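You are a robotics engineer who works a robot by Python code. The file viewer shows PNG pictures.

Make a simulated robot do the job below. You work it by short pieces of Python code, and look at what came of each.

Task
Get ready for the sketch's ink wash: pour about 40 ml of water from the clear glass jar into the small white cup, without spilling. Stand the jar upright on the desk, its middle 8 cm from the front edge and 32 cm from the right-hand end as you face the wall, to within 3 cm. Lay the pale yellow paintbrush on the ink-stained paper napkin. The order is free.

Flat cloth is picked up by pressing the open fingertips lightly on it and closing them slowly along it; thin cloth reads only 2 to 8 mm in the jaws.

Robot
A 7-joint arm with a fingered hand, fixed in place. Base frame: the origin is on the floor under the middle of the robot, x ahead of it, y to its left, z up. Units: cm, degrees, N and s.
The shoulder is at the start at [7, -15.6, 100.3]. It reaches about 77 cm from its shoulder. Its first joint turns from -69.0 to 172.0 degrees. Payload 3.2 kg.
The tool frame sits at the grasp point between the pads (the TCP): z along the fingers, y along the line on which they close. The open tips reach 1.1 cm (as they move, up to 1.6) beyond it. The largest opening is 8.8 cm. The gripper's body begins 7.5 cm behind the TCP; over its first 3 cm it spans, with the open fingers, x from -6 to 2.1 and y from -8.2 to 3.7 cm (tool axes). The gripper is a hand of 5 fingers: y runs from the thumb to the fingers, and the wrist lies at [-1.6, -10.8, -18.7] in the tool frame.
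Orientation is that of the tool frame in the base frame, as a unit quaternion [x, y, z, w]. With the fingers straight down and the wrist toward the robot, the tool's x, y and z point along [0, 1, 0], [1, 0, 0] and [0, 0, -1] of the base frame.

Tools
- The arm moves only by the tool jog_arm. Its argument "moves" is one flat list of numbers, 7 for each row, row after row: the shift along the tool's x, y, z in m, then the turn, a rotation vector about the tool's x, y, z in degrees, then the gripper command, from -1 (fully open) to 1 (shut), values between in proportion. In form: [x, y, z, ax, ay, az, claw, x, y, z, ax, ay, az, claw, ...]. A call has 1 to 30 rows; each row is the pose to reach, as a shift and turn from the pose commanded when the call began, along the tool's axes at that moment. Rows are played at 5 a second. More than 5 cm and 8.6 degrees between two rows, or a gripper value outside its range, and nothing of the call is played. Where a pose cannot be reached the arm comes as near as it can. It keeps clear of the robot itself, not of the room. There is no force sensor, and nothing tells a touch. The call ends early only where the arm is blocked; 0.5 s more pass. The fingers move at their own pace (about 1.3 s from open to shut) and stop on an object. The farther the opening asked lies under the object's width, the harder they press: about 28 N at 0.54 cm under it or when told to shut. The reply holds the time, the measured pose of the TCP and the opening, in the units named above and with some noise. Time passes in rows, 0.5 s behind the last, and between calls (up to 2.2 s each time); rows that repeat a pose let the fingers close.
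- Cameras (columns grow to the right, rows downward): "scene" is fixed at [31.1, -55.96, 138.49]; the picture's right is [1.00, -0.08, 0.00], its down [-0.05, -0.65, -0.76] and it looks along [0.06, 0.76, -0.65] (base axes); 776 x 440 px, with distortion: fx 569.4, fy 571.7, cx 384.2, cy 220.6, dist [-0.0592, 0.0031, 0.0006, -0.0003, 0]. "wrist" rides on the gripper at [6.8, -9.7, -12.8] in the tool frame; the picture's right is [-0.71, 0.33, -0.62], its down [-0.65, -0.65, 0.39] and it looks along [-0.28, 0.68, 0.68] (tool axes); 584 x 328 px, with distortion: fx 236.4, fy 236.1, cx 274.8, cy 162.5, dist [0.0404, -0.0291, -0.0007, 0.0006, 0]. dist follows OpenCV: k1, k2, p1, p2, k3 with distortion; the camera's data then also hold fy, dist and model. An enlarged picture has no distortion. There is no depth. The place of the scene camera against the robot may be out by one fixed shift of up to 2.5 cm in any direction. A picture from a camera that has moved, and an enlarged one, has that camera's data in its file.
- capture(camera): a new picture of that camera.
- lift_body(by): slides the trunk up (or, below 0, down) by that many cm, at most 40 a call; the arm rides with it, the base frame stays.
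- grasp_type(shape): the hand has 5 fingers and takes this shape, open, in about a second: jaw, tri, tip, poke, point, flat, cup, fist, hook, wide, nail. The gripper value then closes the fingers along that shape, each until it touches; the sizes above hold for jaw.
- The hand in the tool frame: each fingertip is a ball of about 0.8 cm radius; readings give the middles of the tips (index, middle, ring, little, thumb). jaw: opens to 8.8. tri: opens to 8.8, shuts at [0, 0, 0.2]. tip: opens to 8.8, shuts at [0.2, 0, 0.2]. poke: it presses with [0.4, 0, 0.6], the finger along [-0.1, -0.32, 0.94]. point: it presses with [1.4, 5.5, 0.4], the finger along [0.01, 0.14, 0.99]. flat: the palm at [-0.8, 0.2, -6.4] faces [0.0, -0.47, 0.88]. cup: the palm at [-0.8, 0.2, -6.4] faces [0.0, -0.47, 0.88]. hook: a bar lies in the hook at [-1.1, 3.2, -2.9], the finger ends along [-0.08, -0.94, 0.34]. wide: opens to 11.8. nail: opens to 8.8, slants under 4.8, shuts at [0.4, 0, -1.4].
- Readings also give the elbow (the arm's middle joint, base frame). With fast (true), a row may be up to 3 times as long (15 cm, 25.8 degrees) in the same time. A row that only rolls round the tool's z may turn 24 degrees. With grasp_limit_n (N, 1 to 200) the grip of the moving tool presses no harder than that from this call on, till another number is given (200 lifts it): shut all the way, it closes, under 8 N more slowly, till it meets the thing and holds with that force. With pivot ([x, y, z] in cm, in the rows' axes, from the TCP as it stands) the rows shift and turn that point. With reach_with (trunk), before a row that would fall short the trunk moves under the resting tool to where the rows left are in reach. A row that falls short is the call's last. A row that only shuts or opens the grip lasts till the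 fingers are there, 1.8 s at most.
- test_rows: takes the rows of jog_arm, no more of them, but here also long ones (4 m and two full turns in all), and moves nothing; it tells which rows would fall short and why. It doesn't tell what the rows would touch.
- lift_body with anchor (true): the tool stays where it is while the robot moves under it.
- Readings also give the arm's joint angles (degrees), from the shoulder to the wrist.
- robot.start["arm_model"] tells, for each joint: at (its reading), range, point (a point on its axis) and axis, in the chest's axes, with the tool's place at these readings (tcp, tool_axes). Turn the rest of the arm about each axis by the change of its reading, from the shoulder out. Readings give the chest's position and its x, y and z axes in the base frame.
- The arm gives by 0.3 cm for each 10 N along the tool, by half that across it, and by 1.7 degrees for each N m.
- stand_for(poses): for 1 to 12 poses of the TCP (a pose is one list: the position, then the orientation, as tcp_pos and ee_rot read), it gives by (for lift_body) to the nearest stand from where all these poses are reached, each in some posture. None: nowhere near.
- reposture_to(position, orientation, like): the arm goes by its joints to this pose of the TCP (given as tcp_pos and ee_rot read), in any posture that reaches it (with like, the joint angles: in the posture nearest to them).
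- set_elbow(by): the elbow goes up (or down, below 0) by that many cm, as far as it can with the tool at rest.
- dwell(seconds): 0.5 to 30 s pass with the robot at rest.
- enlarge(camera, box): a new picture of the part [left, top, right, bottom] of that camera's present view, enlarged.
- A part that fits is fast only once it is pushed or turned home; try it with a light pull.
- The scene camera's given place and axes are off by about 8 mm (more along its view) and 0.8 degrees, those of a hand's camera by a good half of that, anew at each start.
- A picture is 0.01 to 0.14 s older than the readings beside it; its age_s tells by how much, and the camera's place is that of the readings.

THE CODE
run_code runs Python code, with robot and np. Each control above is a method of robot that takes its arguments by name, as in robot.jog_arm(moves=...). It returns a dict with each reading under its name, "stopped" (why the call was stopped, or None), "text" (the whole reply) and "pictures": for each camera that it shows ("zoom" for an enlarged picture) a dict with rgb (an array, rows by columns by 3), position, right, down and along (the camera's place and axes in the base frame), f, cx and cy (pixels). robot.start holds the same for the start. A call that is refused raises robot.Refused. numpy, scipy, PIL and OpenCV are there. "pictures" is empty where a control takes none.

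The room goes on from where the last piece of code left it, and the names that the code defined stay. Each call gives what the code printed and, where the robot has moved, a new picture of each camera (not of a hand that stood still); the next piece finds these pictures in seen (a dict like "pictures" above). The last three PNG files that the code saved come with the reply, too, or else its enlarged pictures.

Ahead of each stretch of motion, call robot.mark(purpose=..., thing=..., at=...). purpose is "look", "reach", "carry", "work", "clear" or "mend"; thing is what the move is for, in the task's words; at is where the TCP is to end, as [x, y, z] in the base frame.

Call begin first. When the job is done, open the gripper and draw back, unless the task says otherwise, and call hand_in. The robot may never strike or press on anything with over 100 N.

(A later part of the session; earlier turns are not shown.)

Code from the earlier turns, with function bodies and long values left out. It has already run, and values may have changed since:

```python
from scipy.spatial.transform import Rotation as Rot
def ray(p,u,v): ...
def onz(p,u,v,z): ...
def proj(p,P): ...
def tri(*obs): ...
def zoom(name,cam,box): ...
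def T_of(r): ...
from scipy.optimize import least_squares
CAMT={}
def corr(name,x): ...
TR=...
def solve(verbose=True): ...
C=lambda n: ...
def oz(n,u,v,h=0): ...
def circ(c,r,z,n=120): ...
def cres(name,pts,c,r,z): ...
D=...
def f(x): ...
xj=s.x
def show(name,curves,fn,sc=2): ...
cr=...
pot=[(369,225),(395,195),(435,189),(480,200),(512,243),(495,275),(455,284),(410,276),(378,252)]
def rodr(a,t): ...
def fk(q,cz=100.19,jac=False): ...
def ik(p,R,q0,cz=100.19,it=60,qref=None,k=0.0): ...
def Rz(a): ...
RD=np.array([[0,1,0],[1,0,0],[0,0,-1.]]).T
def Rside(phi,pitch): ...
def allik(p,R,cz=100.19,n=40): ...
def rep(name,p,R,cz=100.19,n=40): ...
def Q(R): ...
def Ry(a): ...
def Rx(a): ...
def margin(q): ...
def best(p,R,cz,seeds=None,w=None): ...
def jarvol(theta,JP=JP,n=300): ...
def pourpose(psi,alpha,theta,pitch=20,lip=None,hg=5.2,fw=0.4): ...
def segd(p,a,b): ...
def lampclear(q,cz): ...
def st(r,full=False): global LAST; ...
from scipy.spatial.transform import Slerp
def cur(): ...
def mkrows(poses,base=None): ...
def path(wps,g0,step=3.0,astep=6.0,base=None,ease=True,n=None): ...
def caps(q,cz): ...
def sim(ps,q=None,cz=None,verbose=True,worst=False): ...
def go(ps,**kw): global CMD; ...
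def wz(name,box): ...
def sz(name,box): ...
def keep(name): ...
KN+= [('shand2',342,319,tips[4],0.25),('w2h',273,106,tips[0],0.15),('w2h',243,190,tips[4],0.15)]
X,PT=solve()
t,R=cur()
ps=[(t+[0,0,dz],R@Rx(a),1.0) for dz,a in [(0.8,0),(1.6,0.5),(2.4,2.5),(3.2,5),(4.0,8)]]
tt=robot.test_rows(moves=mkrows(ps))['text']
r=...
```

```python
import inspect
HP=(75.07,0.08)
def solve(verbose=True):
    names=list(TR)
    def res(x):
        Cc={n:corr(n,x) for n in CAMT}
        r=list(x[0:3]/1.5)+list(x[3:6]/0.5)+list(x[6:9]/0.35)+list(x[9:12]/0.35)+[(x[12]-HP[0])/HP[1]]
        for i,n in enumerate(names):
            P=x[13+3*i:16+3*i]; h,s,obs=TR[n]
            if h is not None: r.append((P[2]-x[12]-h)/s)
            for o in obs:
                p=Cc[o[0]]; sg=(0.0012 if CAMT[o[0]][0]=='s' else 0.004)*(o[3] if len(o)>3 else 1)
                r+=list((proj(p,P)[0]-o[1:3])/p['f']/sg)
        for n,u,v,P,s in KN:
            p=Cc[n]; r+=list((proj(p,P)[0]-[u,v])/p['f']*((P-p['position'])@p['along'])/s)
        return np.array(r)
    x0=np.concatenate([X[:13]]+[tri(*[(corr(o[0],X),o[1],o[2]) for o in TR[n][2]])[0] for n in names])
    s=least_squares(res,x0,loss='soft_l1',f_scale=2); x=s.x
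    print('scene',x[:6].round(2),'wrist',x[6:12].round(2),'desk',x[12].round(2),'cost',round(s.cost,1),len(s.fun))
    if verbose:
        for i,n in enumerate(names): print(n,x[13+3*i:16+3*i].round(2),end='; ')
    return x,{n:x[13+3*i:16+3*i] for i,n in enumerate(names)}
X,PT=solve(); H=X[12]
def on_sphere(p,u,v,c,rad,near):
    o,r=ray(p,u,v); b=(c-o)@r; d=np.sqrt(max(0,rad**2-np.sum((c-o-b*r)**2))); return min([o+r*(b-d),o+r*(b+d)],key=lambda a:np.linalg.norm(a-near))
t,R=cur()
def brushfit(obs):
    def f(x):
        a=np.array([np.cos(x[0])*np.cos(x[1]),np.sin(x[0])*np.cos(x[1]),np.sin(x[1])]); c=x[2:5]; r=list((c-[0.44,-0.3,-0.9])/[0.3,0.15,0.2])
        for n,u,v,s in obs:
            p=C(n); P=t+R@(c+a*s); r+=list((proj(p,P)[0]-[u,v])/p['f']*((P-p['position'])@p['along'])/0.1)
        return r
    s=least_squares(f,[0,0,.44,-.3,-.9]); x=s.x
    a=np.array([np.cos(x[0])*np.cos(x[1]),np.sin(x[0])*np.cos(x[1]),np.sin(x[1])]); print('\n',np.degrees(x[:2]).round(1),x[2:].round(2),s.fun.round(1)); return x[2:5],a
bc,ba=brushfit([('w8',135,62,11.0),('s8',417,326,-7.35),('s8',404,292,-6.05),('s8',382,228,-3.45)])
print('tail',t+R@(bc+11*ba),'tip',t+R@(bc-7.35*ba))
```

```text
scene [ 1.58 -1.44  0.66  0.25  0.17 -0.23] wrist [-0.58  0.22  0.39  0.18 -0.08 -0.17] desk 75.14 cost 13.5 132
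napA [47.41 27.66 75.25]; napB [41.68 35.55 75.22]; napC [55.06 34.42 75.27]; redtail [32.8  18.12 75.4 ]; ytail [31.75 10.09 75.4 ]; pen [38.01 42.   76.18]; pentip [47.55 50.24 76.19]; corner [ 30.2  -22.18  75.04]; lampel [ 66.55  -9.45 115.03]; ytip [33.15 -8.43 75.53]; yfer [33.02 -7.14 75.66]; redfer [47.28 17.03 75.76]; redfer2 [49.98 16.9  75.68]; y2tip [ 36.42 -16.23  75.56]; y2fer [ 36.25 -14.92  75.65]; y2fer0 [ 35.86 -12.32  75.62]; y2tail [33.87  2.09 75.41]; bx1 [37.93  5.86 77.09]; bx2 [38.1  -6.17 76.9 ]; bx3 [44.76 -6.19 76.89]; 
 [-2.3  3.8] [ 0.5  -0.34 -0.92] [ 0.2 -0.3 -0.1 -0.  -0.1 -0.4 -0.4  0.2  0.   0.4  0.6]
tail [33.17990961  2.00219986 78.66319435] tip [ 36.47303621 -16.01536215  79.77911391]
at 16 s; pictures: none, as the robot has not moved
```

```python
cz=LAST['chest position'][2]
def nappose(yaw,lx,cen=(48.1,33.1),h=0.55):
    Rn=Rz(yaw)@RD@Ry(3.8)@Rx(-lx)
    return np.array([cen[0],cen[1],H+h])-Rn@(bc+1.85*ba),Rn
for lx in (0,3,6):
    print(lx,[(yaw,float(round(e,1)),int(margin(q))) for yaw in (35,45,55,65) for q,e in [best(*nappose(yaw,lx),cz)]])
pn,Rn=nappose(48,3); print(pn,Rn@ba)
ps=path([([37.5,-2,80.5],Rz(12)@RD@Ry(2)@Rx(6),1),([44,17,81.5],Rz(33)@RD@Ry(3.8),1),(pn+[-0.5,-1.2,4],Rn,1)],1,step=3.2)
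_=sim(ps,worst=True); print(robot.test_rows(moves=mkrows(ps+[(pn,Rn,1)]))['text'])
```

```text
0 [(35, 1.1, 0), (45, 1.4, 0), (55, 2.0, 0), (65, 3.9, 0)]
3 [(35, 0.6, 0), (45, 0.8, 0), (55, 1.5, 0), (65, 3.5, 0)]
6 [(35, 0.1, 0), (45, 0.3, 0), (55, 1.0, 0), (65, 3.1, 0)]
[50.10960493 31.90825267 74.76273791] [-0.76686703  0.6418024  -0.00215111]
1 [35.9 -7.7 78.9] [127.  44.  25. 140.  38.  47. -75.] e0.0 E [ 23. -32. 120.] lamp 15.2 worst 14.6 at [ 25. -25. 126.]
2 [36.4 -5.8 79.6] [126.  41.  29. 139.  41.  47. -75.] e0.0 E [ 24. -31. 120.] lamp 13.5 worst 4.5 at [ 21.  -5. 129.]
3 [37.  -3.5 80.3] [124.  38.  33. 137.  43.  47. -74.] e0.0 E [ 25. -30. 120.] lamp 11.7 worst 4.1 at [ 21.  -5. 129.]
4 [37.8 -1.  80.6] [122.  33.  38. 134.  45.  47. -74.] e0.0 E [ 27. -28. 120.] lamp 10.1 worst 6.1 at [ 24. -12. 129.]
5 [38.7  1.8 80.8] [120.  29.  41. 130.  47.  46. -75.] e0.0 E [ 28. -26. 120.] lamp 8.4 worst 3.5 at [ 23.  -9. 129.]
6 [39.7  4.7 81.1] [118.  24.  44. 126.  49.  44. -76.] e0.0 E [ 29. -24. 120.] lamp 6.9 worst 1.4 at [ 22.  -6. 129.]
7 [40.7  7.8 81.3] [116.  19.  47. 120.  51.  42. -79.] e0.0 E [ 29. -22. 120.] lamp 5.4 worst 5.5 at [ 30. -23. 119.]
8 [41.8 10.9 81.4] [115.  14.  49. 114.  53.  40. -82.] e0.0 E [ 30. -19. 119.] lamp 4.1 worst 4.6 at [ 11. -11.  87.]
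9 [42.9 14.  81.5] [113.   9.  51. 108.  56.  37. -86.] e0.0 E [ 31. -17. 119.] lamp 2.9 worst -1.6 at [ 25.  -6. 126.]
10 [44.  17.1 81.5] [111.   4.  51. 100.  59.  34. -91.] e0.0 E [ 31. -15. 118.] lamp 1.9 worst -1.0 at [ 27.  -9. 123.]
11 [45.1 19.9 81.3] [109.  -2.  52.  92.  64.  31. -97.] e0.0 E [ 31. -13. 117.] lamp 1.2 worst 3.2 at [ 32. -16. 111.]
12 [46.2 22.6 80.9] [ 107.   -7.   52.   84.   70.   28. -106.] e0.0 E [ 31. -11. 116.] lamp 0.7 worst -3.4 at [ 27.  -4. 121.]
13 [47.2 25.1 80.4] [ 103.  -11.   52.   74.   77.   26. -116.] e0.0 E [ 31.  -9. 114.] lamp 0.4 worst 6.0 at [ 29. -12.  99.]
14 [48.1 27.3 79.8] [  98.  -15.   53.   65.   85.   25. -128.] e0.0 E [ 30.  -7. 112.] lamp 0.5 worst 5.4 at [ 30. -10. 102.]
15 [48.9 29.2 79.2] [  92.  -19.   55.   55.   91.   26. -140.] e0.0 E [ 30.  -5. 110.] lamp 0.9 worst 3.0 at [ 30.  -7. 107.]
16 [49.6 30.7 78.8] [  86.  -22.   58.   44.   95.   28. -152.] e0.0 E [ 29.  -4. 108.] lamp 1.3 worst 5.0 at [ 28.  -5. 101.]
would fall short: row 17 (row 17: the arm would meet the robot's body; short by 3.7 cm and 0.0 degrees; the last pose is in reach with the trunk moved by -10.0 cm; with reach_with the robot looks for a place from which the rows are in reach)
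fingertips at the last pose, as now bent (base frame): [[50.1, 32.6, 76.3], [50.8, 30.8, 79.6], [52.0, 29.4, 79.9], [52.9, 28.2, 80.3], [49.2, 31.0, 76.2]]
at 16 s; pictures: scene, wrist
```

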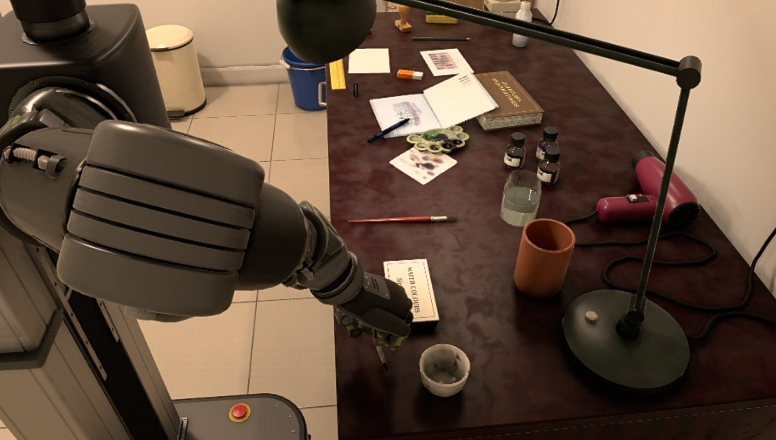

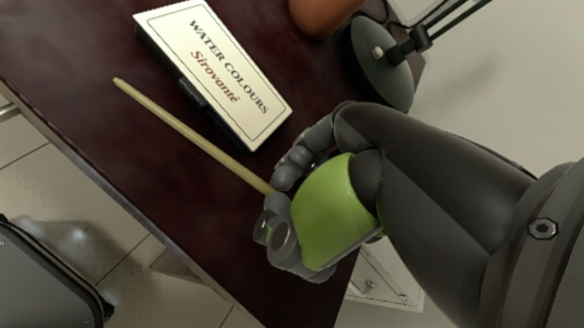

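```python
for lx in (0,6,10,14):
    out=[]
    for yaw in (35,45,55,65):
        p,R=nappose(yaw,lx); rr=robot.stand_for(poses=[list(map(float,p))+Q(R)]); out.append((yaw,rr['text'].split('\n')[0]))
    print(lx,out)
for czz in (98,101):
  for lx in (0,4):
    for yaw in (40,50):
        q,e=best(*nappose(yaw,lx),czz); print(czz,lx,yaw,round(e,2),q.round(0),fk(q,czz)[2][3].round(0),round(lampclear(q,czz),1))
```

```text
0 [(35, 'by: None'), (45, 'by: None'), (55, 'by: None'), (65, 'by: None')]
6 [(35, 'by: -20.0'), (45, 'by: -20.0'), (55, 'by: -20.0'), (65, 'by: None')]
10 [(35, 'by: -20.0'), (45, 'by: -20.0'), (55, 'by: -20.0'), (65, 'by: None')]
14 [(35, 'by: -20.0'), (45, 'by: -20.0'), (55, 'by: -20.0'), (65, 'by: -20.0')]
98 0 40 0.0 [  83.  -21.   89.   46.   68.   53. -146.] [29. -4. 95.] 9.4
98 0 50 0.0 [  85.  -23.   85.   39.   84.   48. -165.] [29. -3. 96.] 9.0
98 4 40 0.0 [  82.  -17.   88.   53.   62.   50. -140.] [30. -6. 95.] 10.1
98 4 50 0.0 [  86.  -18.   83.   48.   80.   43. -158.] [30. -5. 96.] 9.7
101 0 40 0.0 [  80.  -22.   87.   43.   67.   49. -146.] [29. -4. 97.] 8.3
101 0 50 0.17 [  78.  -23.   90.   38.   75.   47. -165.] [28. -3. 97.] 8.6
101 4 40 0.0 [  80.  -18.   85.   51.   62.   46. -139.] [29. -5. 97.] 9.0
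101 4 50 0.0 [  82.  -19.   81.   45.   79.   40. -158.] [29. -5. 98.] 8.7
at 16 s; pictures: scene, wrist
```

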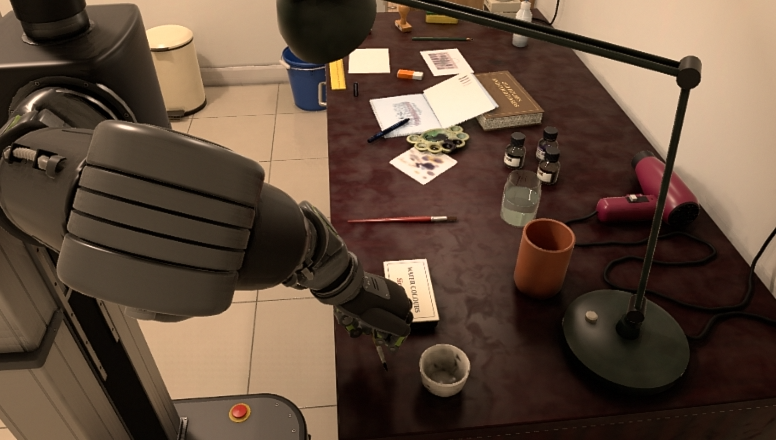

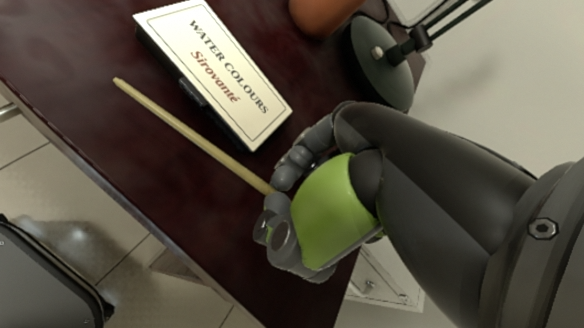

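```python
def f(x):
    r=[]
    for i,k in enumerate(D):
        for n,pts in D[k].items():
            c=x[:2]+(x[8:10] if n=='wjar' else 0)
            r+=cres(n,pts,c,x[2+2*i],x[3+2*i])
    return np.array(r+list(x[8:10]*0.05)+[(x[7]-H-0.3)*0.5])
s=least_squares(f,xj,diff_step=1e-3); xj=s.x; print(xj.round(2),np.abs(s.fun).max())
for h in (4,4.5,5):
    s=least_squares(lambda x:cres('scup2',cr,x[:2],x[2],H+h),[43,-14,3.2],diff_step=1e-3); print(h,s.x.round(2))
print('edges',oz('w1b',0,26),oz('w1b',130,135),oz('w1b',350,325),oz('w1b',507,240),oz('w1b',506,320),oz('scup',184,10),oz('scup',197,430),oz('sdesk',200,408),oz('sdesk',500,380))
CUP=np.array([43.9,-15.5,H+4.5])
def sf(poses): return robot.stand_for(poses=[list(map(float,p))+Q(R) for p,R in poses])['text'].split('\n')[0]
for phi in (20,35,50,65,80):
    print(phi,'grasp',sf([([62.6,16.8,80.8],Rside(phi,35))]),'set',sf([([38,11.3,80.8],Rside(phi,35))]))
for psi,alpha in [(0,0),(15,0),(30,0),(-20,0),(0,20),(20,20),(45,60),(60,60)]:
    print(psi,alpha,[sf([pourpose(psi,alpha,th,pitch=35,hg=5.7)]) for th in (20,50,70)])
```

```text
[62.41 16.59  2.73 83.47  2.84 79.91  2.94 75.5  -0.19  0.31] 0.14009690825181817
4 [ 43.82 -15.32   3.2 ]
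4.5 [ 43.73 -15.67   3.17]
5 [ 43.63 -16.02   3.14]
edges [30.01 15.26 75.14] [30.05  8.19 75.14] [29.9  -7.47 75.14] [ 43.28 -21.8   75.14] [ 37.41 -22.05  75.14] [29.9  12.87 75.14] [ 30.   -17.39  75.14] [ 42.45 -22.42  75.14] [ 65.24 -22.22  75.14]
20 grasp by: -20.0 set by: 0.0
35 grasp by: -20.0 set by: 0.0
50 grasp by: -20.0 set by: 0.0
65 grasp by: -20.0 set by: 0.0
80 grasp by: -20.0 set by: 0.0
0 0 ['by: 0.0', 'by: 0.0', 'by: 0.0']
15 0 ['by: 10.0', 'by: 0.0', 'by: 0.0']
30 0 ['by: 10.0', 'by: 0.0', 'by: 0.0']
-20 0 ['by: 0.0', 'by: 0.0', 'by: 0.0']
0 20 ['by: 0.0', 'by: 0.0', 'by: 0.0']
20 20 ['by: 10.0', 'by: 0.0', 'by: 0.0']
45 60 ['by: 0.0', 'by: 0.0', 'by: 0.0']
60 60 ['by: 0.0', 'by: 0.0', 'by: 0.0']
at 16 s; pictures: scene, wrist
```

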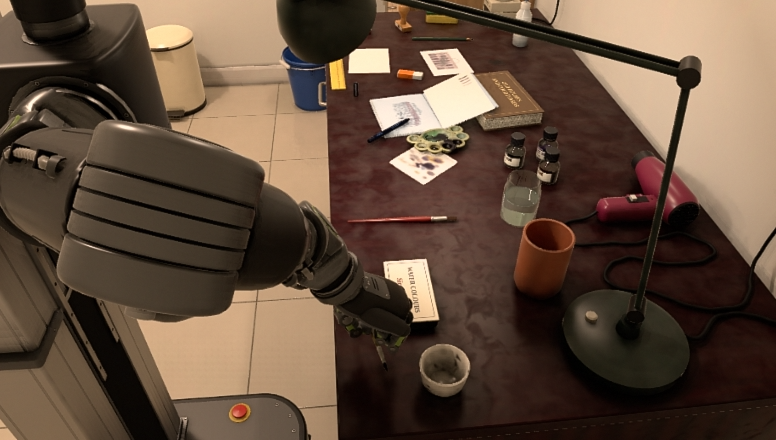

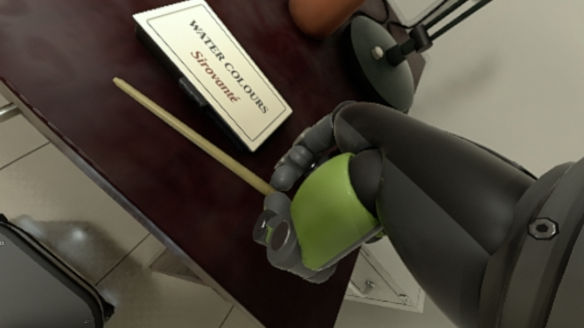

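```python
Rm=Rz(18)@RD@Ry(3.8)@Rx(3); pm=np.array([40.0,5.0,80.5])
ps1=path([([37,-4,80.0],Rz(11)@RD@Ry(2)@Rx(7),1),(pm,Rm,1)],1,step=3.0)
q=sim(ps1); print(robot.test_rows(moves=mkrows(ps1))['text'])
for c in np.linspace(110.7,98.7,7):
    q,e=ik(pm,Rm,q,c); print(round(c,1),q.round(0),round(e,2),fk(q,c)[2][3].round(0),round(lampclear(q,c),1))
pn,Rn=nappose(42,4)
ps2=path([([45,19,80.5],Rz(32)@RD@Ry(3.8)@Rx(-2),1),(pn+[-0.4,-1.0,3.2],Rn,1)],1,step=3.2,base=(pm,Rm))
_=sim(ps2+[(pn,Rn,1)],q,98.7)
```

```text
1 [35.9 -7.5 79.1] [127.  44.  25. 140.  39.  47. -76.] e0.0 E [ 23. -32. 120.] lamp 15.0 
2 [36.7 -5.1 79.8] [125.  40.  30. 138.  42.  46. -75.] e0.0 E [ 25. -31. 120.] lamp 13.1 
3 [37.6 -2.2 80.2] [123.  36.  35. 135.  44.  46. -74.] e0.0 E [ 26. -29. 120.] lamp 11.2 
4 [38.5  0.6 80.4] [120.  31.  40. 131.  45.  46. -73.] e0.0 E [ 27. -27. 120.] lamp 9.5 
5 [39.4  3.2 80.5] [118.  27.  43. 128.  45.  45. -73.] e0.0 E [ 28. -25. 120.] lamp 8.2 
6 [40.   5.  80.5] [116.  24.  45. 125.  46.  45. -73.] e0.0 E [ 29. -24. 119.] lamp 7.4 
every row is in reach
fingertips at the last pose, as now bent (base frame): [[40.5, 5.7, 82.0], [40.6, 3.8, 85.3], [41.0, 2.0, 85.7], [41.1, 0.5, 86.1], [38.9, 4.7, 82.0]]
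110.7 [116.  24.  45. 125.  46.  45. -73.] 0.0 [ 29. -24. 119.] 7.4
108.7 [120.  25.  45. 127.  50.  45. -76.] 0.0 [ 28. -24. 119.] 7.4
106.7 [124.  26.  46. 128.  55.  44. -79.] 0.0 [ 27. -25. 118.] 7.4
104.7 [127.  27.  47. 129.  60.  44. -82.] 0.0 [ 26. -25. 117.] 7.4
102.7 [131.  28.  49. 130.  66.  44. -86.] 0.0 [ 26. -25. 116.] 7.4
100.7 [134.  29.  50. 130.  71.  45. -89.] 0.0 [ 25. -26. 115.] 7.4
98.7 [137.  31.  51. 130.  77.  45. -93.] 0.0 [ 24. -26. 114.] 7.4
1 [40.6  6.8 80.5] [135.  27.  53. 127.  77.  45. -94.] e0.0 E [ 25. -25. 114.] lamp 6.7 
2 [41.4  9.1 80.5] [133.  23.  55. 123.  77.  43. -95.] e0.0 E [ 26. -23. 114.] lamp 5.9 
3 [42.4 11.9 80.5] [130.  18.  57. 117.  77.  42. -97.] e0.0 E [ 27. -21. 113.] lamp 5.1 
4 [43.5 14.9 80.5] [ 127.   13.   58.  110.   78.   41. -100.] e0.0 E [ 28. -19. 112.] lamp 4.3 
5 [44.6 18.1 80.5] [ 124.    8.   60.  103.   80.   39. -104.] e0.0 E [ 28. -17. 112.] lamp 3.6 
6 [45.8 21.2 80.4] [ 121.    2.   61.   95.   82.   38. -110.] e0.0 E [ 29. -14. 110.] lamp 3.2 
7 [47.  24.1 79.9] [ 117.   -3.   62.   86.   85.   37. -116.] e0.0 E [ 30. -12. 109.] lamp 3.2 
8 [48.  26.8 79.2] [ 112.   -8.   63.   76.   88.   37. -123.] e0.0 E [ 30. -10. 107.] lamp 3.6 
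9 [48.9 29.  78.5] [ 108.  -13.   64.   67.   90.   37. -130.] e0.0 E [ 30.  -8. 105.] lamp 4.1 
10 [49.6 30.7 78. ] [ 104.  -17.   65.   59.   93.   37. -137.] e0.0 E [ 30.  -6. 103.] lamp 4.6 
11 [50.  31.7 74.8] [  98.  -21.   63.   52.   92.   35. -139.] e0.0 E [ 29.  -4. 101.] lamp 6.6
at 16 s; pictures: scene, wrist
```

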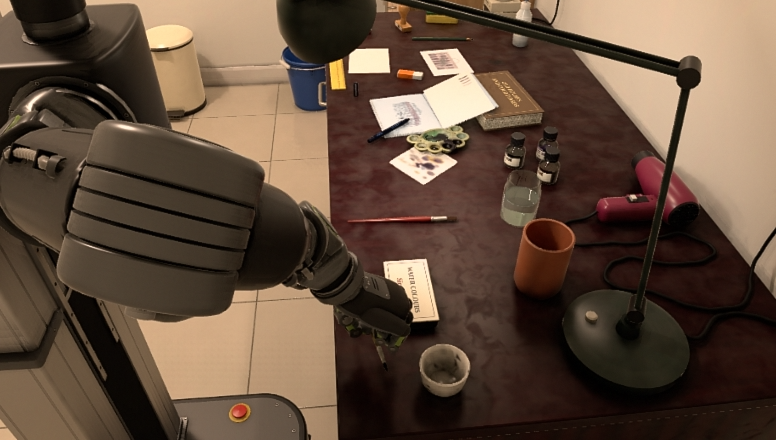

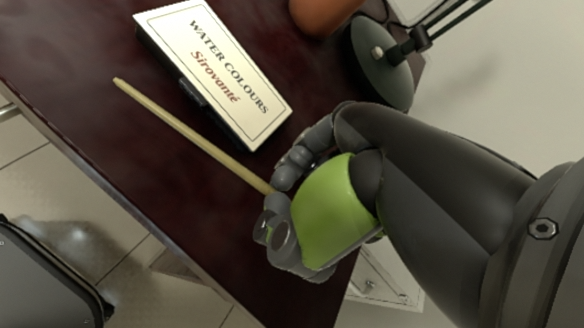

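```python
r=go(ps1)
r=st(robot.lift_body(by=-12,anchor=True),True); print([l for l in r['text'].split('\n') if 'reach' in l])
```

```text
{'t': 17.7, 'tcp_pos': [39.89, 5.09, 80.31], 'ee_rot': [0.587, 0.809, 0.0, -0.042], 'width': 0.14, 'joint angles': [115.3, 23.8, 45.2, 125.2, 45.0, 45.9, -73.1], 'elbow': [29.38, -23.63, 118.97], 'stopped': None} chest 110.66
{'t': 20.1, 'tcp_pos': [39.93, 5.0, 80.52], 'ee_rot': [0.586, 0.809, 0.001, -0.041], 'width': 0.06, 'joint angles': [135.4, 31.1, 52.3, 130.5, 75.4, 46.5, -92.6], 'elbow': [24.19, -26.63, 113.73], 'stopped': None} chest 99.04
[[0.6, 0.69, -1.48], [-0.97, -0.11, -4.9], [-2.83, -0.33, -5.39], [-4.22, -0.59, -5.83], [0.27, -1.25, -1.41]]
[]
at 20 s; pictures: scene, wrist
```

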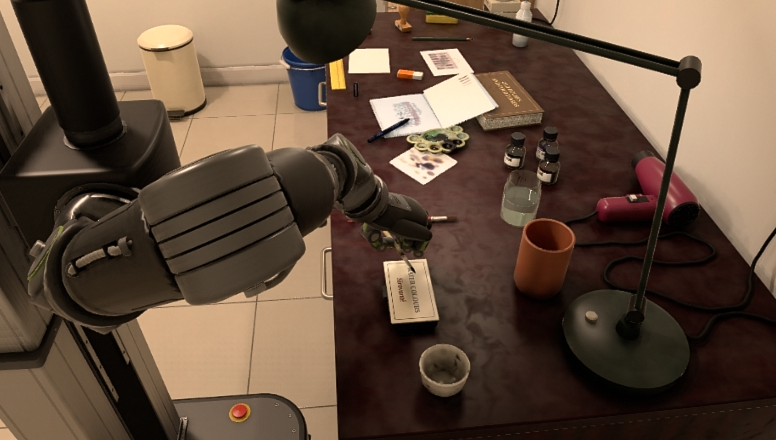

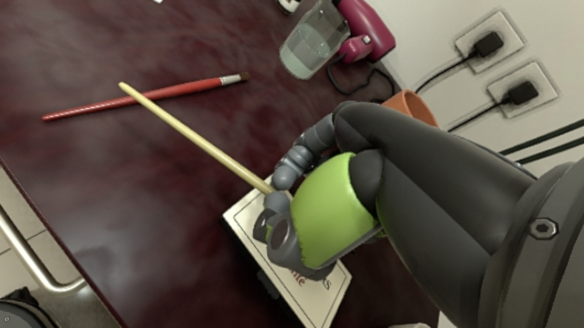

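```python
keep('W9'); wz('w9',[30,50,300,220]); sz('s9',[350,200,450,290]); wz('wjar9',[265,0,365,85])
```

```text
w9 {'position': array([29.39,  7.89, 94.18]), 'right': array([ 0.5757, -0.598 ,  0.5577]), 'down': array([-0.4447, -0.8013, -0.4002]), 'along': array([ 0.6862, -0.0176, -0.7273]), 'f': 456.2, 'cx': 503.4, 'cy': 216.3, 'age_s': 0.016, 'rgb': (327, 584, 3)}
s9 {'position': array([ 31.1 , -55.96, 138.49]), 'right': array([ 0.9965, -0.084 ,  0.    ]), 'down': array([-0.0545, -0.6465, -0.7609]), 'along': array([ 0.064 ,  0.7583, -0.6488]), 'f': 2807.5, 'cx': 310.0, 'cy': 101.1, 'age_s': 0.082, 'rgb': (443, 776, 3)}
wjar9 {'position': array([29.39,  7.89, 94.18]), 'right': array([ 0.5757, -0.598 ,  0.5577]), 'down': array([-0.4447, -0.8013, -0.4002]), 'along': array([ 0.6862, -0.0176, -0.7273]), 'f': 925.6, 'cx': 136.0, 'cy': 628.3, 'age_s': 0.016, 'rgb': (327, 584, 3)}
at 20 s; pictures: w9.png, s9.png, wjar9.png
```

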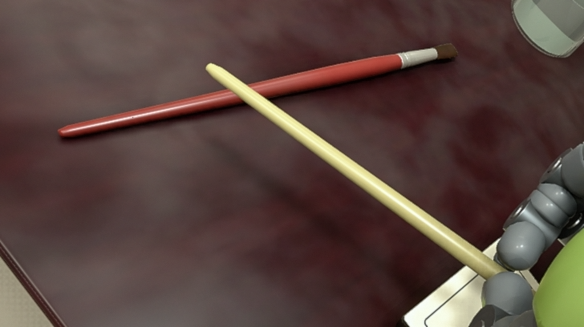

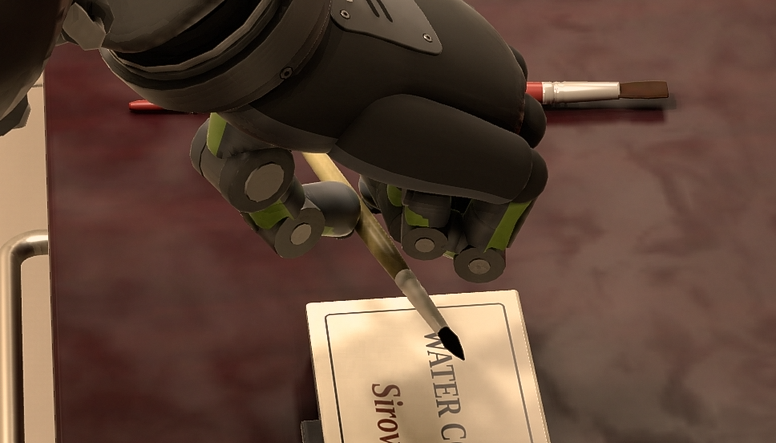

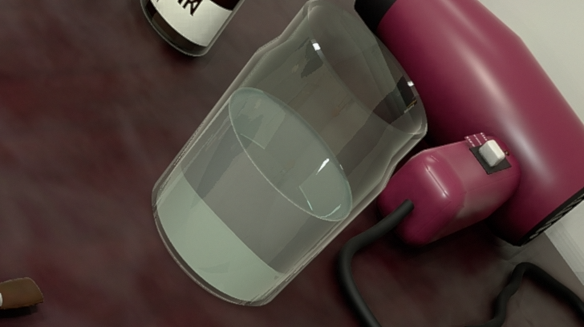

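```python
t,R=cur()
bc,ba=brushfit([('w9',208,67,11.0),('s9',464,361,-7.35),('s9',443,330,-6.05),('s9',404,277,-3.45)])
print('tail',t+R@(bc+11*ba),'tip',t+R@(bc-7.35*ba))
def nappose(yaw,lx,cen=(48.1,33.1),h=0.55,ly=5):
    Rn=Rz(yaw)@RD@Ry(ly)@Rx(-lx)
    return np.array([cen[0],cen[1],H+h])-Rn@(bc+1.85*ba),Rn
for yaw,lx,ly in [(42,4,5),(42,4,7),(48,4,7),(42,7,7)]:
    pn,Rn=nappose(yaw,lx,ly=ly)
    ps2=path([([45,19,80.5],Rz(32)@RD@Ry(ly)@Rx(-2),1),(pn+[-0.4,-1.0,3.4],Rn,1)],1,step=3.2)
    print(yaw,lx,ly,pn.round(1),(Rn@ba).round(2),robot.test_rows(moves=mkrows(ps2+[(pn+[0,0,1.5],Rn,1),(pn,Rn,1)]))['text'].split('\n')[0])
_=sim(ps2)
```

```text
[-0.9  6.1] [ 0.62 -0.4  -0.86] [ 0.6 -0.7  0.2  0.2 -0.1 -0.  -0.4  0.2  0.4  0.2  0. ]
tail [35.79433718 15.80068217 81.01877557] tip [41.83265001 -1.51349336 81.71203167]
42 4 5 [50.1 31.6 74.9] [-0.67  0.74 -0.02] every row is in reach
42 4 7 [50.  31.7 74.8] [-0.67  0.74  0.02] every row is in reach
48 4 7 [50.2 31.9 74.8] [-0.75  0.66  0.02] every row is in reach
42 7 7 [50.1 31.7 74.8] [-0.67  0.74  0.01] every row is in reach
1 [40.5  6.8 80.5] [133.  28.  53. 127.  75.  45. -93.] e0.0 E [ 25. -25. 114.] lamp 6.8 
2 [41.4  9.1 80.5] [131.  24.  55. 123.  75.  43. -94.] e0.0 E [ 26. -24. 113.] lamp 6.2 
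3 [42.4 11.9 80.5] [128.  20.  57. 117.  76.  42. -96.] e0.0 E [ 27. -22. 113.] lamp 5.5 
4 [43.5 14.9 80.5] [125.  15.  59. 111.  77.  40. -99.] e0.0 E [ 28. -20. 112.] lamp 4.8 
5 [44.6 18.  80.5] [ 122.   10.   60.  104.   79.   38. -104.] e0.0 E [ 29. -17. 111.] lamp 4.4 
6 [45.8 21.1 80.4] [ 119.    5.   61.   96.   80.   36. -108.] e0.0 E [ 29. -15. 110.] lamp 4.0 
7 [47.  24.1 79.9] [ 115.   -1.   62.   87.   82.   34. -113.] e0.0 E [ 30. -13. 108.] lamp 4.0 
8 [48.  26.7 79.3] [ 111.   -6.   63.   79.   84.   33. -119.] e0.0 E [ 30. -11. 107.] lamp 4.3 
9 [49.  29.  78.7] [ 107.  -10.   64.   70.   86.   32. -125.] e0.0 E [ 30.  -9. 105.] lamp 4.8 
10 [49.7 30.7 78.2] [ 104.  -14.   64.   63.   88.   32. -131.] e0.0 E [ 30.  -7. 103.] lamp 5.2
at 20 s; pictures: scene, wrist
```

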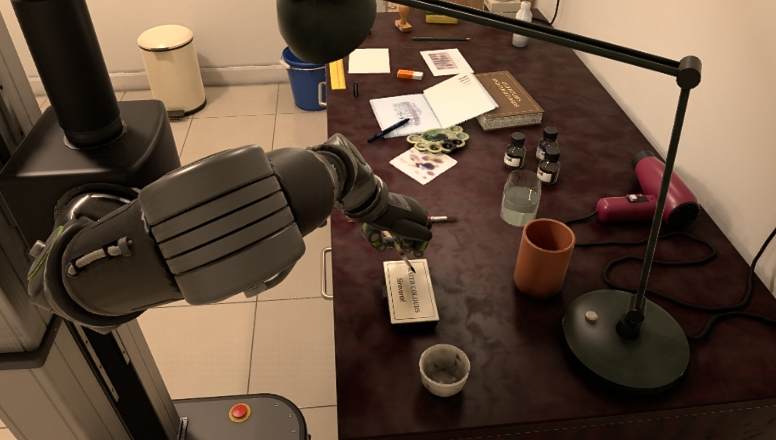

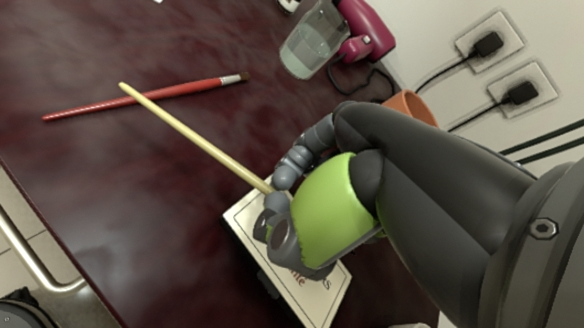

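```python
for lx in (2,3,4):
    pn,Rn=nappose(48,lx,ly=6.5)
    ps2=path([([45,19,80.3],Rz(35)@RD@Ry(6)@Rx(-1),1),(pn+[-0.3,-0.8,3.0],Rn,1)],1,step=3.2)
    tt=robot.test_rows(moves=mkrows(ps2+[(pn+[0,0,1.5],Rn,1),(pn+[0,0.3,-0.2],Rn,1)]))['text']; print(lx,tt.split('\n')[0])
    if tt.startswith('every'): break
robot.mark(purpose='carry',thing='pale yellow paintbrush',at=[round(float(v),1) for v in pn])
r=go(ps2); print(r['fingertips'])
wz('w10',[80,30,380,250]); sz('s10',[360,100,510,210])
```

```text
2 every row is in reach
{'t': 23.3, 'tcp_pos': [50.02, 31.35, 77.61], 'ee_rot': [0.361, 0.931, 0.033, -0.049], 'width': 0.05, 'joint angles': [96.7, -18.1, 71.2, 49.2, 100.6, 40.3, -156.7], 'elbow': [29.57, -5.4, 100.81], 'stopped': None} chest 98.88
[[0.6, 0.69, -1.48], [-0.97, -0.11, -4.9], [-2.83, -0.33, -5.39], [-4.22, -0.59, -5.83], [0.27, -1.25, -1.41]]
w10 {'position': array([39.18, 27.3 , 90.78]), 'right': array([ 0.7864, -0.2876,  0.5467]), 'down': array([ 0.012 , -0.8778, -0.4789]), 'along': array([ 0.6176,  0.3832, -0.6868]), 'f': 354.3, 'cx': 358.2, 'cy': 196.5, 'age_s': 0.024, 'rgb': (327, 584, 3)}
s10 {'position': array([ 31.1 , -55.96, 138.49]), 'right': array([ 0.9965, -0.084 ,  0.    ]), 'down': array([-0.0545, -0.6465, -0.7609]), 'along': array([ 0.064 ,  0.7583, -0.6488]), 'f': 2284.6, 'cx': 182.7, 'cy': 484.8, 'age_s': 0.056, 'rgb': (443, 776, 3)}
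at 23 s; pictures: scene, wrist, w10.png, s10.png
```

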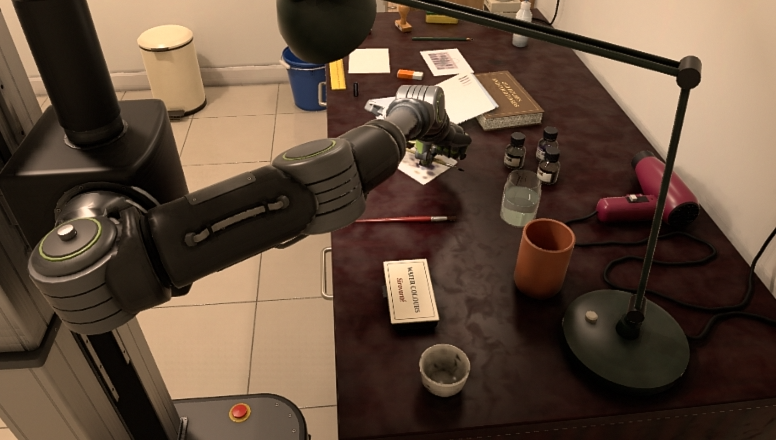

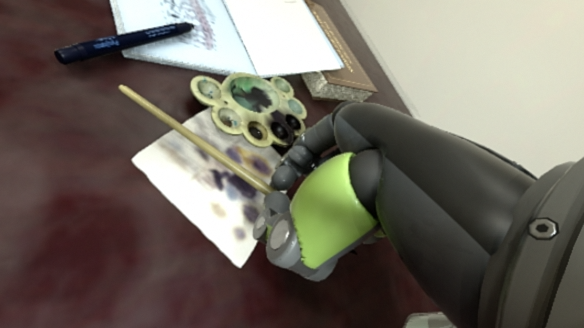

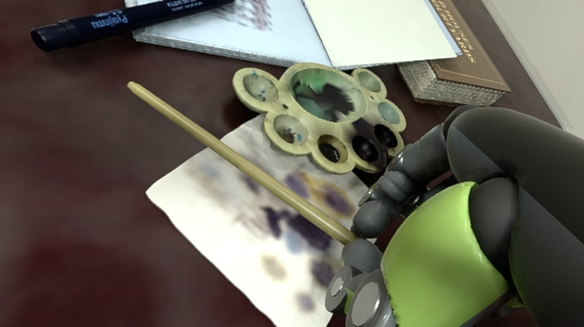

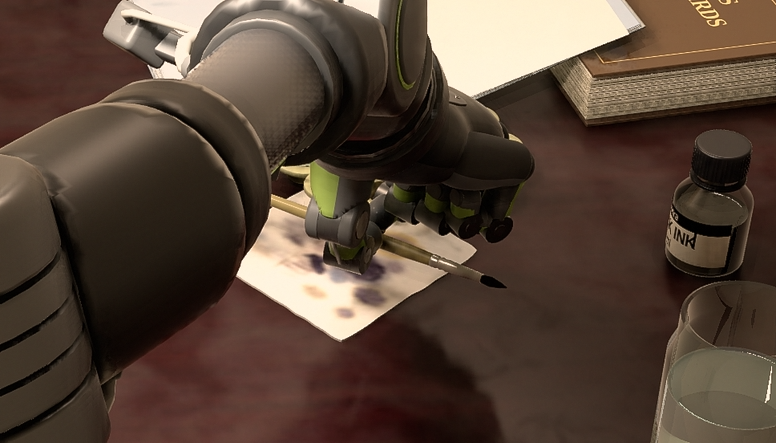

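```python
TR['napB'][2].append(('w10',146,192)); TR['napA'][2].append(('W10',240,267)); keep('W10')
TR['pen'][2].append(('w10',38,38,2))
TR['redtail'][2].append(('w9',58,132)); TR['redfer'][2].append(('w9',400,61)); TR['redfer2'][2].append(('w9',436,53))
X,PT=solve(); H=X[12]
t,R=cur()
bc,ba=brushfit([('w10',129,84,11.0),('s10',508,287,-7.35),('s10',481,279,-6.05),('s10',433,261,-3.45)])
print('tail',t+R@(bc+11*ba),'tip',t+R@(bc-7.35*ba),'mid',t+R@(bc+1.85*ba))
for h in (0.8,1.3): print('pal',[oz('w10',*p,h) for p in [(234,85),(268,130),(292,155),(330,171),(375,165)]], [oz('snap',*p,h) for p in [(341,105),(370,135),(438,150),(490,143),(535,128)]])
print('nap far edge',oz('w10',255,118,.1),oz('w10',208,148,.1))
```

```text
scene [ 1.25 -1.38  0.67  0.25  0.02 -0.37] wrist [-0.55  0.16  0.4   0.07 -0.05 -0.18] desk 75.16 cost 18.1 144
napA [47.47 27.69 75.28]; napB [41.82 35.56 75.23]; napC [55.15 34.49 75.29]; redtail [32.76 18.21 75.49]; ytail [31.73 10.13 75.42]; pen [38.15 42.13 76.17]; pentip [47.67 50.36 76.18]; corner [ 30.12 -22.12  75.06]; lampel [ 66.45  -9.41 115.1 ]; ytip [33.11 -8.37 75.55]; yfer [32.98 -7.08 75.68]; redfer [47.3  17.15 75.77]; redfer2 [50.02 17.   75.73]; y2tip [ 36.37 -16.17  75.57]; y2fer [ 36.2  -14.86  75.66]; y2fer0 [ 35.81 -12.26  75.63]; y2tail [33.83  2.13 75.43]; bx1 [37.92  5.92 77.08]; bx2 [38.05 -6.14 76.93]; bx3 [44.72 -6.15 76.92]; 
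 [-1.   8.2] [ 0.67 -0.41 -0.76] [ 0.8 -0.7  0.7  0.1 -0.1 -0.5  0.2  0.6 -0.3  0.4 -0.2]
tail [41.07618893 38.71614588 78.11731149] tip [54.80141829 26.54769496 78.63633089] mid [47.92010439 32.64849869 78.37611408]
pal [array([46.28, 42.06, 75.96]), array([47.71, 39.19, 75.96]), array([48.81, 37.66, 75.96]), array([51.06, 36.77, 75.96]), array([54.8 , 37.5 , 75.96])] [array([46.11, 42.57, 75.96]), array([47.38, 39.23, 75.96]), array([51.01, 37.34, 75.96]), array([54.08, 37.78, 75.96]), array([56.93, 39.09, 75.96])]
pal [array([46.05, 41.54, 76.46]), array([47.43, 38.77, 76.46]), array([48.5 , 37.29, 76.46]), array([50.66, 36.44, 76.46]), array([54.27, 37.13, 76.46])] [array([46.  , 41.78, 76.46]), array([47.26, 38.47, 76.46]), array([50.87, 36.59, 76.46]), array([53.91, 37.03, 76.46]), array([56.74, 38.33, 76.46])]
nap far edge [47.46 40.53 75.26] [44.61 38.1  75.26]
at 23 s; pictures: none, as the robot has not moved
```

```python
t,R=cur(); R2=R@Ry(0.7)
tgt=t+[0.2,0.45,0]; tgt[2]=74.95
ps=[(t+(tgt-t)*np.array([min(1,s*1.4),min(1,s*1.4),s]),R2,1.0) for s in (0.3,0.6,0.85,1.0)]
tt=robot.test_rows(moves=mkrows(ps))['text']; print(tt)
if tt.startswith('every'): r=go(ps); print(r['fingertips'])
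wz('w11',[80,30,380,250]); sz('s11',[380,120,490,200])
```

```text
every row is in reach
fingertips at the last pose, as now bent (base frame): [[50.2, 32.3, 76.5], [51.1, 30.3, 79.6], [52.3, 28.9, 79.9], [53.2, 27.7, 80.2], [49.1, 30.7, 76.3]]
{'t': 24.4, 'tcp_pos': [50.12, 31.56, 74.76], 'ee_rot': [0.36, 0.93, 0.037, -0.055], 'width': 0.05, 'joint angles': [92.3, -19.9, 70.4, 45.2, 100.3, 38.4, -159.0], 'elbow': [29.68, -4.52, 98.93], 'stopped': None} chest 98.87
[[0.6, 0.69, -1.48], [-0.97, -0.11, -4.9], [-2.83, -0.33, -5.39], [-4.22, -0.59, -5.83], [0.27, -1.25, -1.41]]
w11 {'position': array([39.65, 27.47, 88.2 ]), 'right': array([ 0.7909, -0.2932,  0.5371]), 'down': array([ 0.0069, -0.8734, -0.4868]), 'along': array([ 0.6119,  0.3888, -0.6888]), 'f': 354.3, 'cx': 358.2, 'cy': 196.5, 'age_s': 0.024, 'rgb': (327, 584, 3)}
s11 {'position': array([ 31.1 , -55.96, 138.49]), 'right': array([ 0.9965, -0.084 ,  0.    ]), 'down': array([-0.0545, -0.6465, -0.7609]), 'along': array([ 0.064 ,  0.7583, -0.6488]), 'f': 3145.0, 'cx': 105.9, 'cy': 555.8, 'age_s': 0.09, 'rgb': (443, 776, 3)}
at 24 s; pictures: scene, wrist, w11.png, s11.png
```

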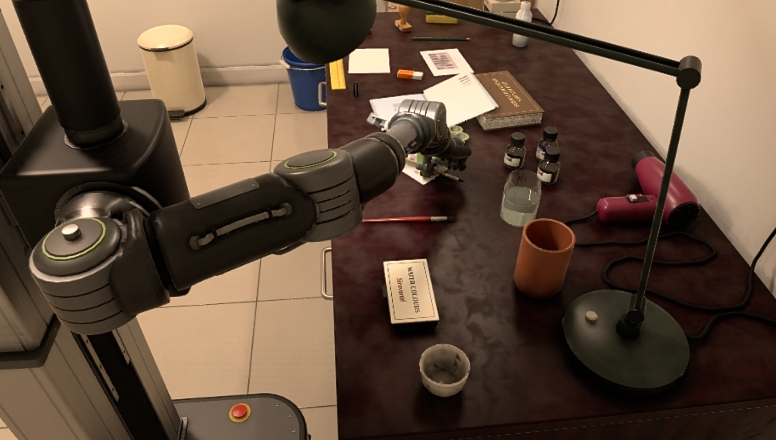

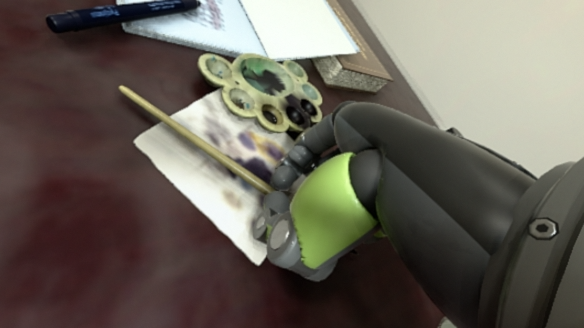

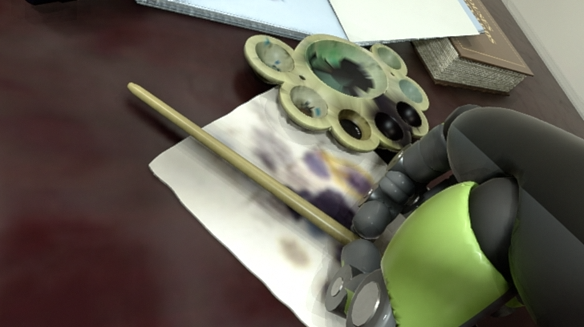

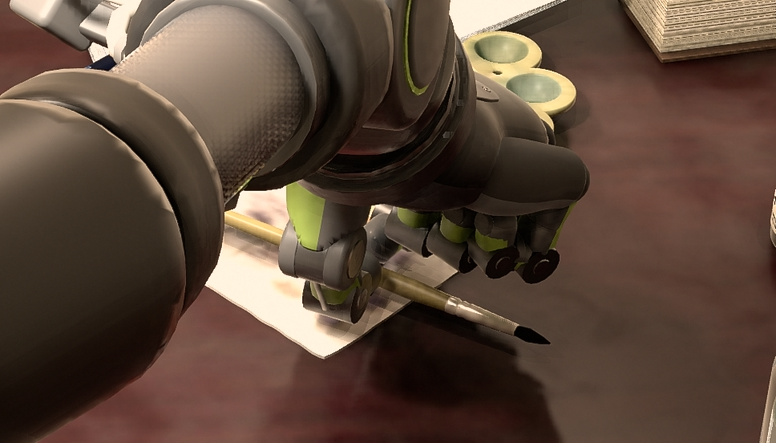

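```python
t,R=cur()
robot.mark(purpose='clear',thing='pale yellow paintbrush',at=[49.6,30.0,80.0])
ps=[(t+[0,0,0.05],R,0.75),(t+[0,0,0.12],R,0.55),(t+[0,0,0.2],R,0.55),(t+[0,0,1.0],R,0.55),(t+[0,-0.2,2.6],R,0.5),(t+[-0.2,-1.0,4.4],R,0.3),(t+[-0.3,-2.0,5.5],R,0.1)]
tt=robot.test_rows(moves=mkrows(ps))['text']; print(tt)
if tt.startswith('every'): r=go(ps); print(r['fingertips'])
wz('w12',[80,30,380,280])
```

```text
every row is in reach
fingertips at the last pose, as now bent (base frame): [[49.9, 30.3, 82.0], [50.7, 28.3, 85.1], [52.0, 26.9, 85.4], [52.8, 25.7, 85.7], [48.8, 28.7, 81.8]]
{'t': 27.4, 'tcp_pos': [49.73, 29.65, 80.37], 'ee_rot': [0.36, 0.93, 0.037, -0.055], 'width': 3.86, 'joint angles': [100.8, -12.1, 73.4, 57.3, 100.6, 41.8, -154.6], 'elbow': [30.46, -7.66, 102.85], 'stopped': None} chest 98.87
[[0.31, 2.75, -1.24], [-0.98, -0.13, -4.07], [-2.72, -0.38, -4.81], [-4.22, -0.71, -5.31], [0.21, -2.78, -1.33]]
w12 {'position': array([39.1 , 25.65, 93.56]), 'right': array([ 0.7905, -0.2932,  0.5378]), 'down': array([ 0.0071, -0.8735, -0.4867]), 'along': array([ 0.6125,  0.3885, -0.6885]), 'f': 312.1, 'cx': 350.2, 'cy': 173.1, 'age_s': 0.041, 'rgb': (327, 584, 3)}
at 27 s; pictures: scene, wrist, w12.png
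```

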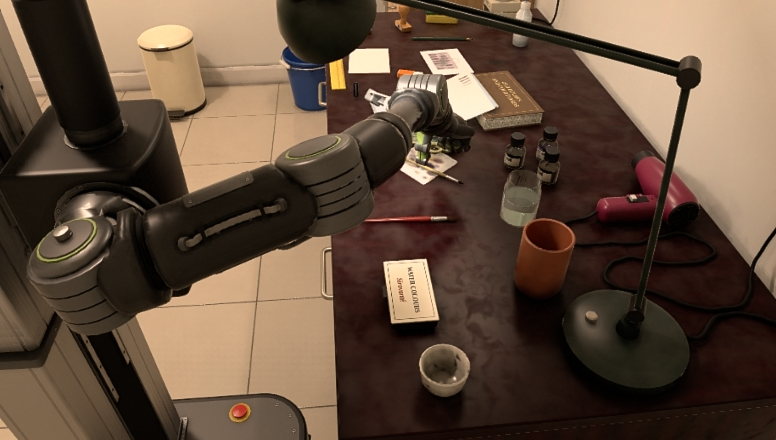

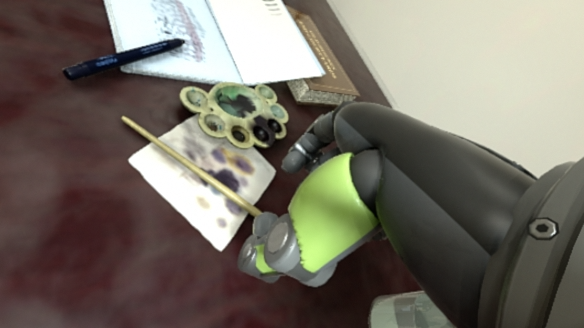

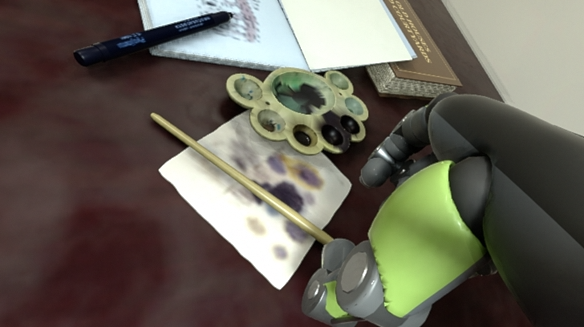

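```python
def handsph(op=5.1):
    S=[]
    for x,dz in ((1.0,0),(-1,0.3),(-2.85,0),(-4.6,-1.8)):
        for y,z,r in ((op,0,.85),(op-0.05,-1.8,1.0),(min(4.5,op+0.3),-3.8,1.1),(3.2,-5.6,1.1),(2,-7.3,1.2)): S.append((x,y-(0.4 if dz<-1 else 0),z+dz*(1 if z>-5 else 0),r))
    S+=[(0,-op-0.15,0.2,.9),(0,-op-0.3,-2,1.1),(0,-min(5,op+.8),-4.5,1.25),(0,-4,-8,2.3),(-4,-0.5,-9,2.1),(0,-0.5,-9,2.2),(-4,-4,-11.5,2.2),(-1.6,-6.5,-13,4.2),(-1.6,-10.8,-18.7,5),(6.8,-9.7,-12.8,3)]
    return np.array(S)
JAR=np.array([62.35,16.75])
s=least_squares(lambda x:cres('sjar',pot,x[:2],x[2],H+10),[60,2,4],diff_step=1e-3); POT=s.x[:2]; print(POT)
OBS={'pot':(POT,3.8,H+10.3),'ink1':(oz('sjar',342,38)[:2],2.2,H+7),'ink2':(oz('sjar',436,80)[:2],2.2,H+7),'cup':(CUP[:2],3.2,H+4.6),'lampbase':(np.array([69.8,-11.8]),8.8,H+2.5),'jar':(JAR,3.1,H+8.4)}
def dcyl(P,c,r,top):
    dr=np.linalg.norm(P[:,:2]-c,axis=1)-r; dz=P[:,2]-top
    return np.where((dr>0)&(dz>0),np.hypot(dr,dz),np.maximum(dr,dz))
def dbox(P,lo=(37.2,-6.2),hi=(44.8,6.0),top=77.1):
    d=np.maximum(np.maximum(np.array(lo)-P[:,:2],P[:,:2]-np.array(hi)),0); return np.hypot(np.linalg.norm(d,axis=1),np.maximum(P[:,2]-top,0))
def clear(p,R,op=5.1,skip=()):
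    S=handsph(op); P=S[:,:3]@R.T+p
    o={k:round(float(np.min(dcyl(P,*v)-S[:,3])),1) for k,v in OBS.items() if k not in skip}
    o['box']=round(float(np.min(dbox(P)-S[:,3])),1); o['desk']=round(float(np.min(P[:,2]-S[:,3])-H),1)
    return {k:v for k,v in o.items() if v<4}
PHI=35; PIT=33; HG=5.6
Rj=Rside(PHI,PIT); fj=np.array([np.cos(np.radians(PHI)),np.sin(np.radians(PHI)),0])
GJ=np.r_[JAR,H+HG]+fj*0.7
pre=GJ-fj*7.5+[0,0,2.2]
t,R=cur(); Rmid=Slerp([0,1],Rot.from_matrix([R,Rj]))(0.55).as_matrix()
ps=path([([50,18,84],Rmid,-1),(pre,Rj,-1)],-1,step=3.0,astep=6.6)
q=sim(ps)
for p,R_,g in ps+[(GJ-fj*a+[0,0,a*0.29],Rj,-1) for a in (5,2.5,0)]: print(p.round(1),clear(p,R_))
print(robot.test_rows(moves=mkrows(ps+[(GJ,Rj,-1)]))['text'])
```

```text
[61.36823217  0.94878262]
1 [49.7 28.8 80.7] [ 103.   -9.   72.   63.   98.   39. -147.] e0.0 E [ 31.  -9. 103.] lamp 5.0 
2 [49.7 27.9 81.1] [ 106.   -6.   69.   69.   95.   36. -138.] e0.0 E [ 31. -10. 105.] lamp 4.9 
3 [49.7 26.8 81.6] [ 109.   -3.   66.   75.   90.   33. -127.] e0.0 E [ 31. -12. 106.] lamp 4.8 
4 [49.8 25.7 82. ] [ 113.   -1.   63.   81.   84.   30. -113.] e0.0 E [ 30. -13. 107.] lamp 4.7 
5 [49.8 24.5 82.5] [116.   2.  61.  87.  75.  29. -98.] e0.0 E [ 30. -14. 109.] lamp 4.6 
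6 [49.8 23.3 82.9] [118.   4.  60.  92.  65.  30. -83.] e0.0 E [ 30. -15. 109.] lamp 4.8 
7 [49.8 22.1 83.3] [118.   7.  61.  97.  56.  34. -70.] e0.0 E [ 30. -16. 109.] lamp 5.3 
8 [49.9 20.9 83.6] [117.  10.  62. 101.  49.  39. -60.] e0.0 E [ 30. -17. 109.] lamp 5.8 
9 [49.9 19.8 83.8] [116.  12.  63. 105.  44.  45. -51.] e0.0 E [ 30. -18. 109.] lamp 6.3 
10 [50.  18.8 84. ] [115.  14.  63. 108.  40.  51. -44.] e0.0 E [ 30. -19. 108.] lamp 6.8 
11 [50.  17.8 84. ] [113.  14.  64. 110.  37.  56. -36.] e0.0 E [ 30. -19. 108.] lamp 7.2 
12 [50.3 17.  84. ] [112.  15.  65. 111.  35.  62. -30.] e0.0 E [ 30. -19. 107.] lamp 7.7 
13 [50.9 16.2 84. ] [110.  14.  65. 111.  34.  66. -25.] e0.0 E [ 31. -19. 106.] lamp 8.1 
14 [51.6 15.4 83.9] [109.  14.  66. 110.  33.  70. -20.] e0.0 E [ 31. -19. 106.] lamp 8.4 
15 [52.5 14.8 83.8] [107.  13.  66. 108.  33.  74. -16.] e0.0 E [ 31. -19. 105.] lamp 8.7 
16 [53.5 14.2 83.7] [105.  12.  67. 106.  32.  76. -12.] e0.0 E [ 31. -18. 104.] lamp 9.0 
17 [54.4 13.8 83.5] [104.  10.  67. 103.  33.  79.  -9.] e0.0 E [ 31. -18. 104.] lamp 9.2 
18 [55.3 13.4 83.3] [102.   9.  68. 100.  33.  80.  -6.] e0.0 E [ 32. -17. 103.] lamp 9.5 
19 [56.1 13.1 83.1] [101.   8.  68.  98.  33.  82.  -4.] e0.0 E [ 32. -16. 103.] lamp 9.7 
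20 [56.8 12.8 83. ] [100.   7.  69.  95.  33.  83.  -2.] e0.0 E [ 32. -16. 102.] lamp 9.9 
[49.7 28.8 80.7] {}
[49.7 27.9 81.1] {}
[49.7 26.8 81.6] {}
[49.8 25.7 82. ] {}
[49.8 24.5 82.5] {}
[49.8 23.3 82.9] {'jar': 3.5}
[49.8 22.1 83.3] {'jar': 3.1}
[49.9 20.9 83.6] {'jar': 3.2}
[49.9 19.8 83.8] {'jar': 3.2}
[50.  18.8 84. ] {'jar': 3.3}
[50.  17.8 84. ] {'jar': 3.5}
[50.3 17.  84. ] {'jar': 3.6}
[50.9 16.2 84. ] {'jar': 3.5}
[51.6 15.4 83.9] {'jar': 3.3}
[52.5 14.8 83.8] {'jar': 3.2}
[53.5 14.2 83.7] {'jar': 3.3}
[54.4 13.8 83.5] {'jar': 3.4}
[55.3 13.4 83.3] {'pot': 3.4, 'jar': 3.6}
[56.1 13.1 83.1] {'pot': 2.9, 'jar': 3.9}
[56.8 12.8 83. ] {'pot': 2.5}
[58.8 14.3 82.2] {'pot': 2.9, 'jar': 2.4, 'desk': 3.3}
[60.9 15.7 81.5] {'pot': 3.3, 'jar': 1.3, 'desk': 2.6}
[62.9 17.2 80.8] {'jar': 0.7, 'desk': 1.9}
every row is in reach
fingertips at the last pose, as now bent (base frame): [[63.8, 14.3, 81.8], [59.6, 14.9, 82.2], [58.2, 14.2, 81.1], [57.0, 13.8, 80.2], [60.5, 18.8, 81.7]]
at 27 s; pictures: scene, wrist
```

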